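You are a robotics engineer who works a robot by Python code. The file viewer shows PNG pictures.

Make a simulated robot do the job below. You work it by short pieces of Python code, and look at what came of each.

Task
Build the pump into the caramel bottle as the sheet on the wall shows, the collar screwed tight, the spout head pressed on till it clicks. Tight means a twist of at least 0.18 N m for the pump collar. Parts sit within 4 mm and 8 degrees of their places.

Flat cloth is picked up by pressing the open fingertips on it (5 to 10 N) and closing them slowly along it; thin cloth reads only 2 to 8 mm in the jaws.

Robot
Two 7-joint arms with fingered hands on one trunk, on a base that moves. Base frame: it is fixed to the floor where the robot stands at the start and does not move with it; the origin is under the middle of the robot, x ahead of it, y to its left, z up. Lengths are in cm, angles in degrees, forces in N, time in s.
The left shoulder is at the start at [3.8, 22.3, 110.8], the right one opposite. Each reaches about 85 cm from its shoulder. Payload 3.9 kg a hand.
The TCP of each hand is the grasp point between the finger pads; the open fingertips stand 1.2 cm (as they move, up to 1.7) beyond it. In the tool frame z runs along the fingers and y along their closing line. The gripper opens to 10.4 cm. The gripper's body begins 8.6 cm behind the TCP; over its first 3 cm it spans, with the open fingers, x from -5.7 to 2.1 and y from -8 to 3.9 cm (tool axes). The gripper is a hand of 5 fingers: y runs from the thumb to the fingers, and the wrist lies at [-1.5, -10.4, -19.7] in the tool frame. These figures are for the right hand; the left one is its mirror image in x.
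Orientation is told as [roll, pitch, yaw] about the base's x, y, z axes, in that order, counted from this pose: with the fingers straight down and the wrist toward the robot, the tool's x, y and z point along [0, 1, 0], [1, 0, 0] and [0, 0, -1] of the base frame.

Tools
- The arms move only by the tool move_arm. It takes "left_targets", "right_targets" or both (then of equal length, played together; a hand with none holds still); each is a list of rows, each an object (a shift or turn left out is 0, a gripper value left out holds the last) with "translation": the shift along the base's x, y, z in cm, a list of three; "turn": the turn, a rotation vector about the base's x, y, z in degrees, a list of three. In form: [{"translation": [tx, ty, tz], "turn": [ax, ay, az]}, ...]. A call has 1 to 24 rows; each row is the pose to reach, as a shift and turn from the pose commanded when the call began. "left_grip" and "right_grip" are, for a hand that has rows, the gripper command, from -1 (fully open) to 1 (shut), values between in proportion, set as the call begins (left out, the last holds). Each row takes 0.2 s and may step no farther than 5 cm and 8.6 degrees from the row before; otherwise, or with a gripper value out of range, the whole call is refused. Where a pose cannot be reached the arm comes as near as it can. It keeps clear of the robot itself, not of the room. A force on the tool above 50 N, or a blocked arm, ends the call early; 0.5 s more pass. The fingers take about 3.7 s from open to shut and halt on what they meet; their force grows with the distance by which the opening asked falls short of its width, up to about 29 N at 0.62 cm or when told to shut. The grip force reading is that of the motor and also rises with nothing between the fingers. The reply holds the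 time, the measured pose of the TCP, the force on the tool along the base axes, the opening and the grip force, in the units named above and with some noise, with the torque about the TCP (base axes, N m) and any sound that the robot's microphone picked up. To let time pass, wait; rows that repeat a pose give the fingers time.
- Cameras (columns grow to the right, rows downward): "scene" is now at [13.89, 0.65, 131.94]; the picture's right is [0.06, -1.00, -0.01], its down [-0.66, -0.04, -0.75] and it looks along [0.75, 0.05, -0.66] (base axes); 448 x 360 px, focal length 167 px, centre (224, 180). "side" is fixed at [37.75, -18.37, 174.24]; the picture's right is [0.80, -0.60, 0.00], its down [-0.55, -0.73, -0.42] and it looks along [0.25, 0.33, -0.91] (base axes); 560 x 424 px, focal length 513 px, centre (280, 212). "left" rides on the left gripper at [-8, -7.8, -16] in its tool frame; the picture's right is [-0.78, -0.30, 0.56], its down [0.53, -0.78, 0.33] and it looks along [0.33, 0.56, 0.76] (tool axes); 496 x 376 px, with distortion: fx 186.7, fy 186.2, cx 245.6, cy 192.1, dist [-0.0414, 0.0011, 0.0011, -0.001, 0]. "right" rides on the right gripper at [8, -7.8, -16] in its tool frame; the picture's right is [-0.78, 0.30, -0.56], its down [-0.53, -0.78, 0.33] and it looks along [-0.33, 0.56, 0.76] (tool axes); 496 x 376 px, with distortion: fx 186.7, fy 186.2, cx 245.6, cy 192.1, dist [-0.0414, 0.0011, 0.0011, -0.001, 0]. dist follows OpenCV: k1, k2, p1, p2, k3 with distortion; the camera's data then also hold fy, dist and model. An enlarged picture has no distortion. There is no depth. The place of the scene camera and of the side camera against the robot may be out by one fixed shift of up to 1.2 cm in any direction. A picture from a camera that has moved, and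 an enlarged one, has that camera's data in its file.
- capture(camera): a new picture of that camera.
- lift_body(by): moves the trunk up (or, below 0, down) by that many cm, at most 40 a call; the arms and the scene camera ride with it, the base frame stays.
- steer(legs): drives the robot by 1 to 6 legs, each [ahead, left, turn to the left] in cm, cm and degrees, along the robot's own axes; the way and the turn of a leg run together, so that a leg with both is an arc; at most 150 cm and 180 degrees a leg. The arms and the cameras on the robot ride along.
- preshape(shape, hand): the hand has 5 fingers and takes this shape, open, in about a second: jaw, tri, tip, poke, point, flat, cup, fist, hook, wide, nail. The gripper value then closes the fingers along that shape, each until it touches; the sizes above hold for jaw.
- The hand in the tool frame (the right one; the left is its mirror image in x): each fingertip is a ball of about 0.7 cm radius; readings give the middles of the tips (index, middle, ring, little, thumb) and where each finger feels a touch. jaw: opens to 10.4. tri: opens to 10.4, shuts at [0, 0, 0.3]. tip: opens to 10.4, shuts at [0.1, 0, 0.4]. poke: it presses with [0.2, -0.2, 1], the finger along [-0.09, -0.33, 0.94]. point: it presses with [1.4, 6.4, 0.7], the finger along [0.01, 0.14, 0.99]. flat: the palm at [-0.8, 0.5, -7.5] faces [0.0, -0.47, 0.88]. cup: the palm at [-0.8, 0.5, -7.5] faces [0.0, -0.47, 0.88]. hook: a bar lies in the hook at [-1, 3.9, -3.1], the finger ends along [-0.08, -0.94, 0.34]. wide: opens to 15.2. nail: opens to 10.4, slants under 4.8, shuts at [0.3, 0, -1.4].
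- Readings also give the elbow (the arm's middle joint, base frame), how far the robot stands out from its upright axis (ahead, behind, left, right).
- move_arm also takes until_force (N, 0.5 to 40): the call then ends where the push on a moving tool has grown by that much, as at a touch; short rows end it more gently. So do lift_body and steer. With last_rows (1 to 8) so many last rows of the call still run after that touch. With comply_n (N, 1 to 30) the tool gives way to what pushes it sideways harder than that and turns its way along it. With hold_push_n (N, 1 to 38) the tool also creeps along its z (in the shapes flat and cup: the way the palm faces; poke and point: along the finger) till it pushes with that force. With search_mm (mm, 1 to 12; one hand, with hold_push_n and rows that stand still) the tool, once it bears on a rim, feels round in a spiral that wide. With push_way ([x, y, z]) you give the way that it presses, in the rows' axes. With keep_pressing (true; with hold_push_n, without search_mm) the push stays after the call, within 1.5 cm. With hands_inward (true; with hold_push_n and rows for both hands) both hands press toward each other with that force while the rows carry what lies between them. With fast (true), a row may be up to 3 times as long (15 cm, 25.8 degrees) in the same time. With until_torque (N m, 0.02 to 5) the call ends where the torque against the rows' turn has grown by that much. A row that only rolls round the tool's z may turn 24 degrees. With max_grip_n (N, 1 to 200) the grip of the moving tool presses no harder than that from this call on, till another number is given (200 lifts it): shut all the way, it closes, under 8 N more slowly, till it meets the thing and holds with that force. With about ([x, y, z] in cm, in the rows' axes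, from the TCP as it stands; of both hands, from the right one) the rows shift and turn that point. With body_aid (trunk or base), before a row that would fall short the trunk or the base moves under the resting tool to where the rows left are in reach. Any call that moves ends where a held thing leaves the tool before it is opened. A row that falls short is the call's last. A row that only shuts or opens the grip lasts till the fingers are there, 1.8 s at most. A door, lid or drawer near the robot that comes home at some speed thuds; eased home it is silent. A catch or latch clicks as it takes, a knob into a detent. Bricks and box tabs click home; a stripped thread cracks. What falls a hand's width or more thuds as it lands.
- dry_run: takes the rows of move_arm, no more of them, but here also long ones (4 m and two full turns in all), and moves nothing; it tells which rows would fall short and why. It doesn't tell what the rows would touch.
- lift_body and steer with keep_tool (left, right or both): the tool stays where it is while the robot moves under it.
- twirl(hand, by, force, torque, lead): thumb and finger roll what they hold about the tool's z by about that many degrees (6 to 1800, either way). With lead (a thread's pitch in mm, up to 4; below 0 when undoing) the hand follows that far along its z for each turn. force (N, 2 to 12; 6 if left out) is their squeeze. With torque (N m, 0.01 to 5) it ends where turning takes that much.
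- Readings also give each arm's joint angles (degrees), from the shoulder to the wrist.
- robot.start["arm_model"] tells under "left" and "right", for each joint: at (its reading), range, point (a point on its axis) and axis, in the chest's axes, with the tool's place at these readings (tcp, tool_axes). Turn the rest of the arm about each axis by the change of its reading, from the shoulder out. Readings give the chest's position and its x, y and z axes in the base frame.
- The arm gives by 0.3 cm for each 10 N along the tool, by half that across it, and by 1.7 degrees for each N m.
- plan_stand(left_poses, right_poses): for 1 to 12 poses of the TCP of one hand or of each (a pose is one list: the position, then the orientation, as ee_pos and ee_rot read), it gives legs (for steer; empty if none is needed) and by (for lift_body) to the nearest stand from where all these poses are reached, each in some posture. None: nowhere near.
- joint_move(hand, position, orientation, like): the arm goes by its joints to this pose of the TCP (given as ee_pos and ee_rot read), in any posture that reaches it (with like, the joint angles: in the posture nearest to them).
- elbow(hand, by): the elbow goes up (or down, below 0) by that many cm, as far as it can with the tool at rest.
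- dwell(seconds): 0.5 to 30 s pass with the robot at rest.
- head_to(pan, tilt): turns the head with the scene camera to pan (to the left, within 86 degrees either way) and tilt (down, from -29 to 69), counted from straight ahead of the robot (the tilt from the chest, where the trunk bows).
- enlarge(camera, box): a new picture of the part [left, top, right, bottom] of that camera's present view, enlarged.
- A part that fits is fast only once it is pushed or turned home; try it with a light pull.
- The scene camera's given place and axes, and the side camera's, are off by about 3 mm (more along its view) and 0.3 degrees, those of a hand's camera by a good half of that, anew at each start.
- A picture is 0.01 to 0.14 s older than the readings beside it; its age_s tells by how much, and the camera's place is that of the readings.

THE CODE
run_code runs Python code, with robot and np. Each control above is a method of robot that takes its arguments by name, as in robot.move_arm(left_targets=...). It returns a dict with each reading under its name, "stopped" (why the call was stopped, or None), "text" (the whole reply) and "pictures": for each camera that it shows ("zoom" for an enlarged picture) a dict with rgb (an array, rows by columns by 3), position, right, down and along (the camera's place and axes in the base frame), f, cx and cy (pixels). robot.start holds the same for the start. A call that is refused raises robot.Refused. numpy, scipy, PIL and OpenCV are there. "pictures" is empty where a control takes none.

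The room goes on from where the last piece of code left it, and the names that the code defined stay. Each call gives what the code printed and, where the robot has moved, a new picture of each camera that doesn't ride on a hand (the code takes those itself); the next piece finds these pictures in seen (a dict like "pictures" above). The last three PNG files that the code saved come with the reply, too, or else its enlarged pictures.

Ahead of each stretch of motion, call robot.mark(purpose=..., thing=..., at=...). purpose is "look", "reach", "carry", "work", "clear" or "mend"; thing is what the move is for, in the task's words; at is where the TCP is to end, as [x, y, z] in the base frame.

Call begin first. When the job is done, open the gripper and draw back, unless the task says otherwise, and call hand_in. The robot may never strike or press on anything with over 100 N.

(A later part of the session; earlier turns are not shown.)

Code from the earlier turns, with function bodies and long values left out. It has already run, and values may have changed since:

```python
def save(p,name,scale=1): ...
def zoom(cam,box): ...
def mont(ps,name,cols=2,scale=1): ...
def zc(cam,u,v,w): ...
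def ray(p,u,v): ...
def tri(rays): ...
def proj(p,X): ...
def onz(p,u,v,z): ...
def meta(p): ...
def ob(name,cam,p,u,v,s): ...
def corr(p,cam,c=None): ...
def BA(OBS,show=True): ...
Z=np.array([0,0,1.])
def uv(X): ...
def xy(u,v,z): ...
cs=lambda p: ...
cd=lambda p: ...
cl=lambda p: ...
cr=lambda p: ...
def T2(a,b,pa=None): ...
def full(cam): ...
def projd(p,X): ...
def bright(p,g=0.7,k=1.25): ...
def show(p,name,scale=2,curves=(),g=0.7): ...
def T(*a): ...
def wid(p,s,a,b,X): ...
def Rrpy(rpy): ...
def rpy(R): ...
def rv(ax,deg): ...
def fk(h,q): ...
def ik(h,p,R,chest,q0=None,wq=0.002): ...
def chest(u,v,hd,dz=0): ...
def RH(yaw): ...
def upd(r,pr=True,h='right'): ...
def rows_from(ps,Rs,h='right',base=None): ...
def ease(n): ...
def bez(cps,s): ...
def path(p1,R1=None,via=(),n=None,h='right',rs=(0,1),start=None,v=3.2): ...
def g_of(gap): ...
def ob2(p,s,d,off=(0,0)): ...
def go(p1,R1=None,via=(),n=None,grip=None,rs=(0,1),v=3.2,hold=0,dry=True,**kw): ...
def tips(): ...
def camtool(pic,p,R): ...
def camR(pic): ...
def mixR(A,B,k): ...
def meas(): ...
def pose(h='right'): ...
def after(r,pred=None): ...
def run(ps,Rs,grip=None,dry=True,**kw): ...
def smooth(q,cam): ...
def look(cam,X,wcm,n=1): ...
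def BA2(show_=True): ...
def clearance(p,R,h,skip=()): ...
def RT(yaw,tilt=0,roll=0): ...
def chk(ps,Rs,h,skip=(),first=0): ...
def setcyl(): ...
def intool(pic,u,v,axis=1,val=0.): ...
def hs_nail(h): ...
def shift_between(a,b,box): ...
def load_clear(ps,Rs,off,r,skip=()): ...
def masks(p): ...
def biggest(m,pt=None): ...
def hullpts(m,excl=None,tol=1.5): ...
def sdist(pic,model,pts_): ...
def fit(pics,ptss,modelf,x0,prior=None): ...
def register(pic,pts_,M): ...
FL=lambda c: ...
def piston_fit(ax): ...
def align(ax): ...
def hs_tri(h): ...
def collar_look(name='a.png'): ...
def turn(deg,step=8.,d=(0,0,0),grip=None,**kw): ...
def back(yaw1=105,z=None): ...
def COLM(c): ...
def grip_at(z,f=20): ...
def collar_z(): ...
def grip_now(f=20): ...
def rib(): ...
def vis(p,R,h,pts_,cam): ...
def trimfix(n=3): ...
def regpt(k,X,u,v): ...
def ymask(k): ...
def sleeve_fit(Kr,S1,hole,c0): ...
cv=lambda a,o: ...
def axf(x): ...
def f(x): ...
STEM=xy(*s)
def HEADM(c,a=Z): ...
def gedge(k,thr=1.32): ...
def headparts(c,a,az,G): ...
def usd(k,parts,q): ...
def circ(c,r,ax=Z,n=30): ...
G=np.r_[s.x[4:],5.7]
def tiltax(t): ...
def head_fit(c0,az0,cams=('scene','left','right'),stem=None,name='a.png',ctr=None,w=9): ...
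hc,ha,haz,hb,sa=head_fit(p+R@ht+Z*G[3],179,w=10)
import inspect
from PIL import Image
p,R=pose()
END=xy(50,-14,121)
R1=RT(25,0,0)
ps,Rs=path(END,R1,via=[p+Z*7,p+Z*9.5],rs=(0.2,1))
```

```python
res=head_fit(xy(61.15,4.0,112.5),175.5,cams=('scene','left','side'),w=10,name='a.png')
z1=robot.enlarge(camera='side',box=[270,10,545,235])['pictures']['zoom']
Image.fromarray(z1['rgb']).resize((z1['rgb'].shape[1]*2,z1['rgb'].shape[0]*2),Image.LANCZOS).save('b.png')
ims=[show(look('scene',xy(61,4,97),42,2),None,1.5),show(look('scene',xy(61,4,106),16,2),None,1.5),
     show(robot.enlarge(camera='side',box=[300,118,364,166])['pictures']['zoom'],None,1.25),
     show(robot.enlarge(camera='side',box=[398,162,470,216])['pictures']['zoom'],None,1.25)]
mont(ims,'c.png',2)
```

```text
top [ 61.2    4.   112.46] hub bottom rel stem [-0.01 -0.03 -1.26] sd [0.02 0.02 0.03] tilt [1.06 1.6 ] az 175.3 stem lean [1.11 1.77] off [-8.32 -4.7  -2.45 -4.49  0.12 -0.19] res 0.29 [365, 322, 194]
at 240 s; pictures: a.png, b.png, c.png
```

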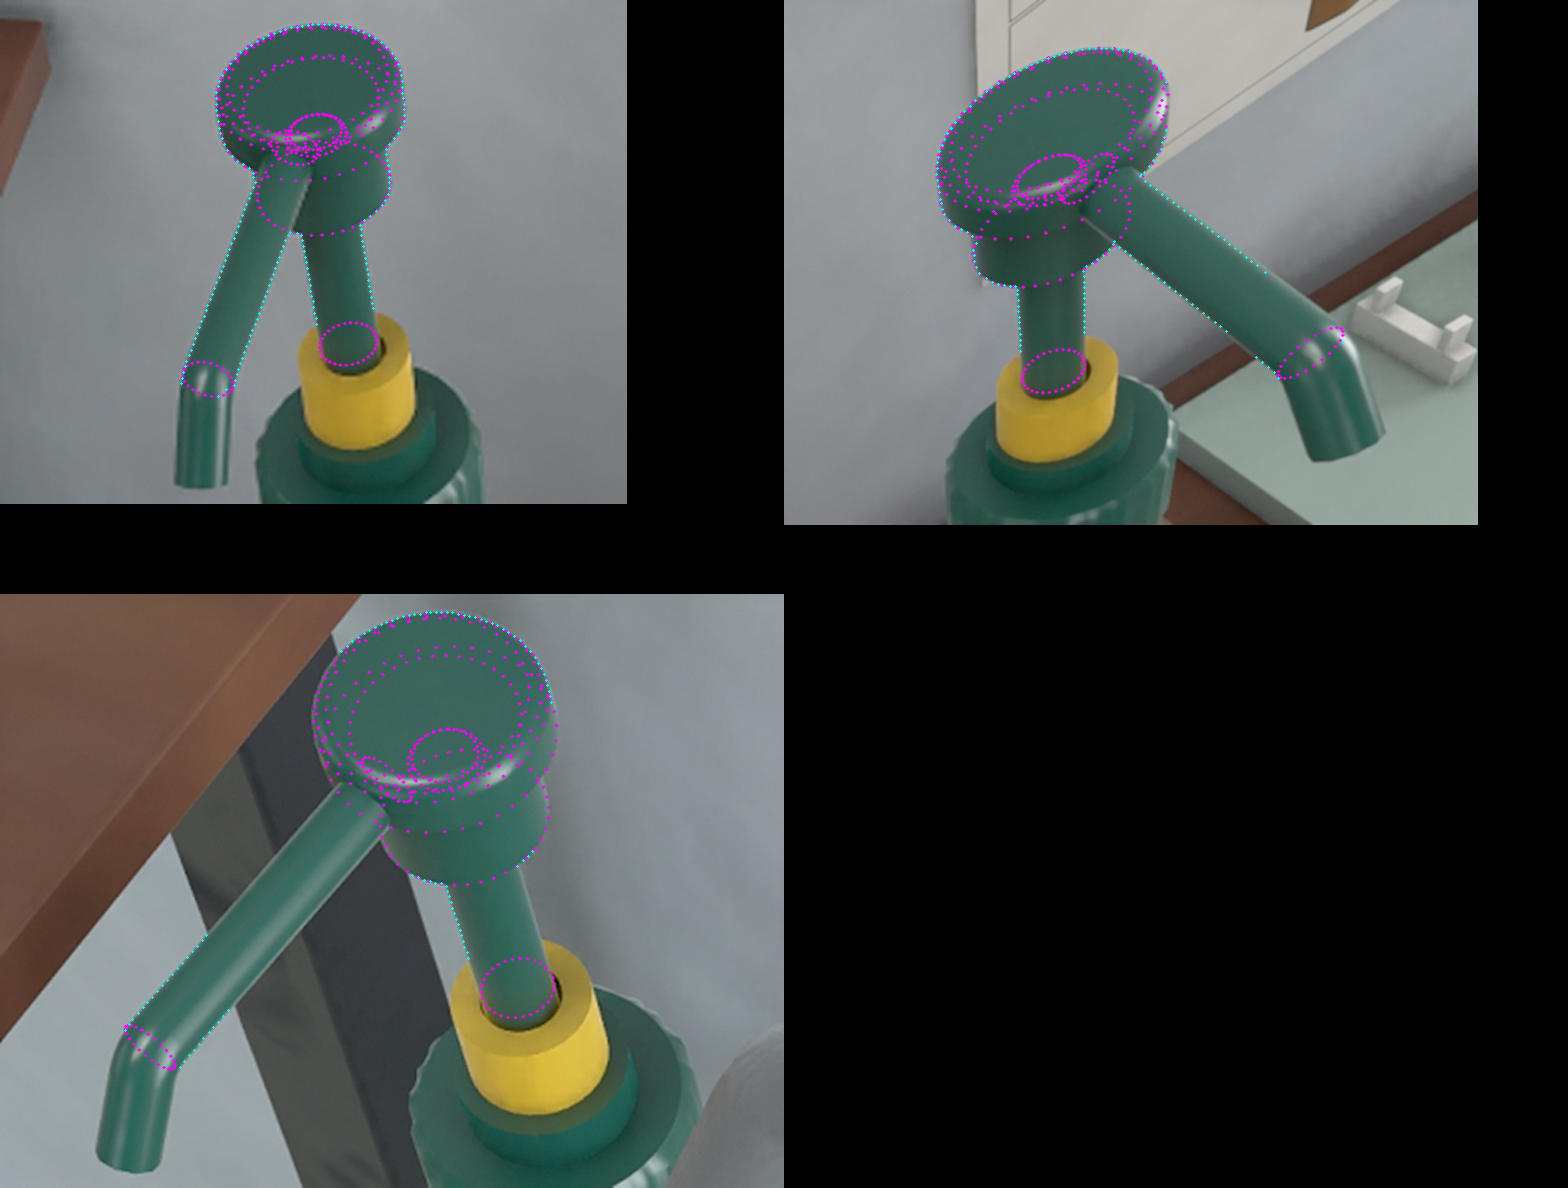

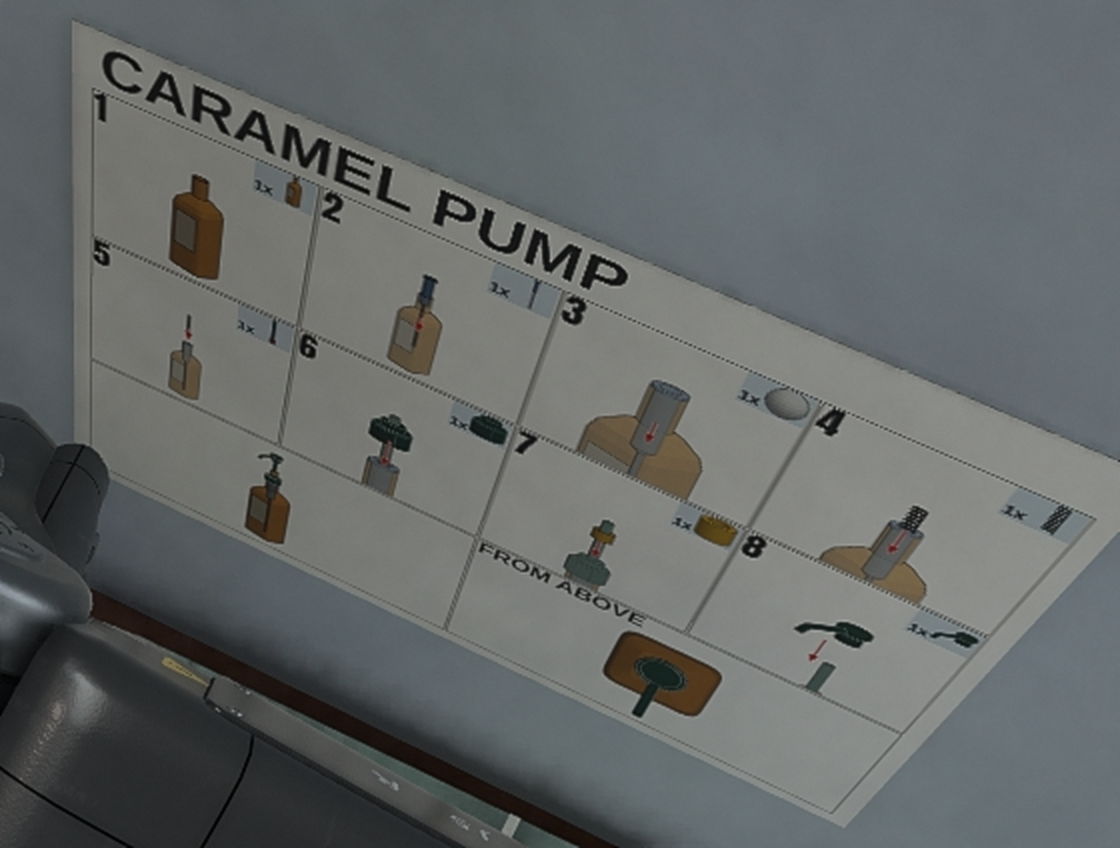

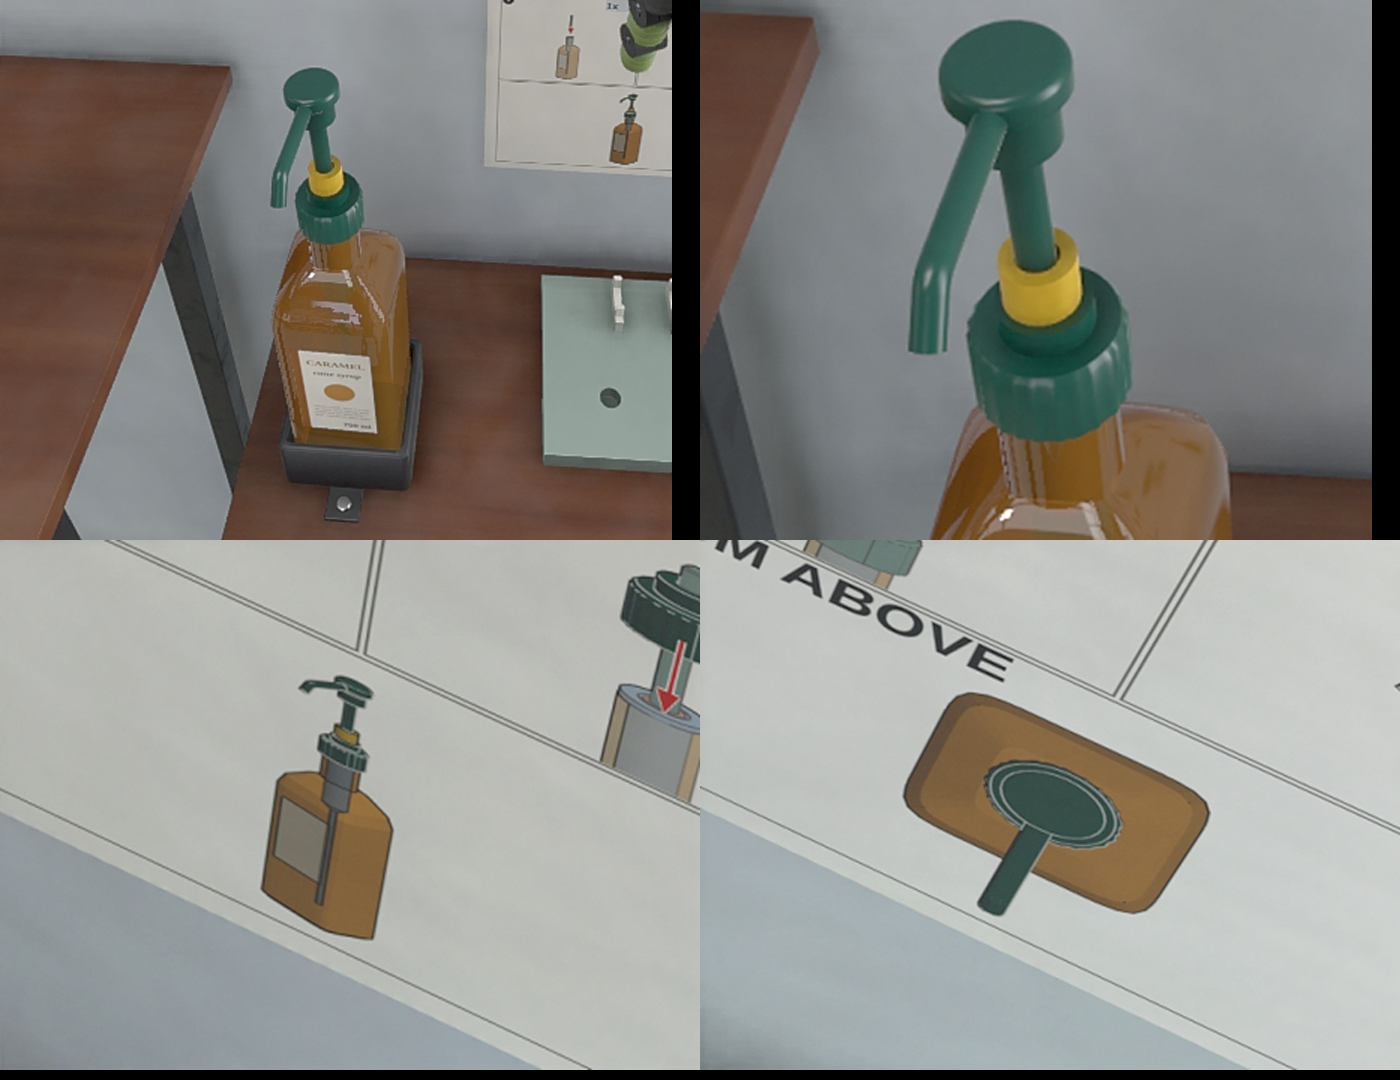

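Request:
hand_in()

```text
Handed in.
```

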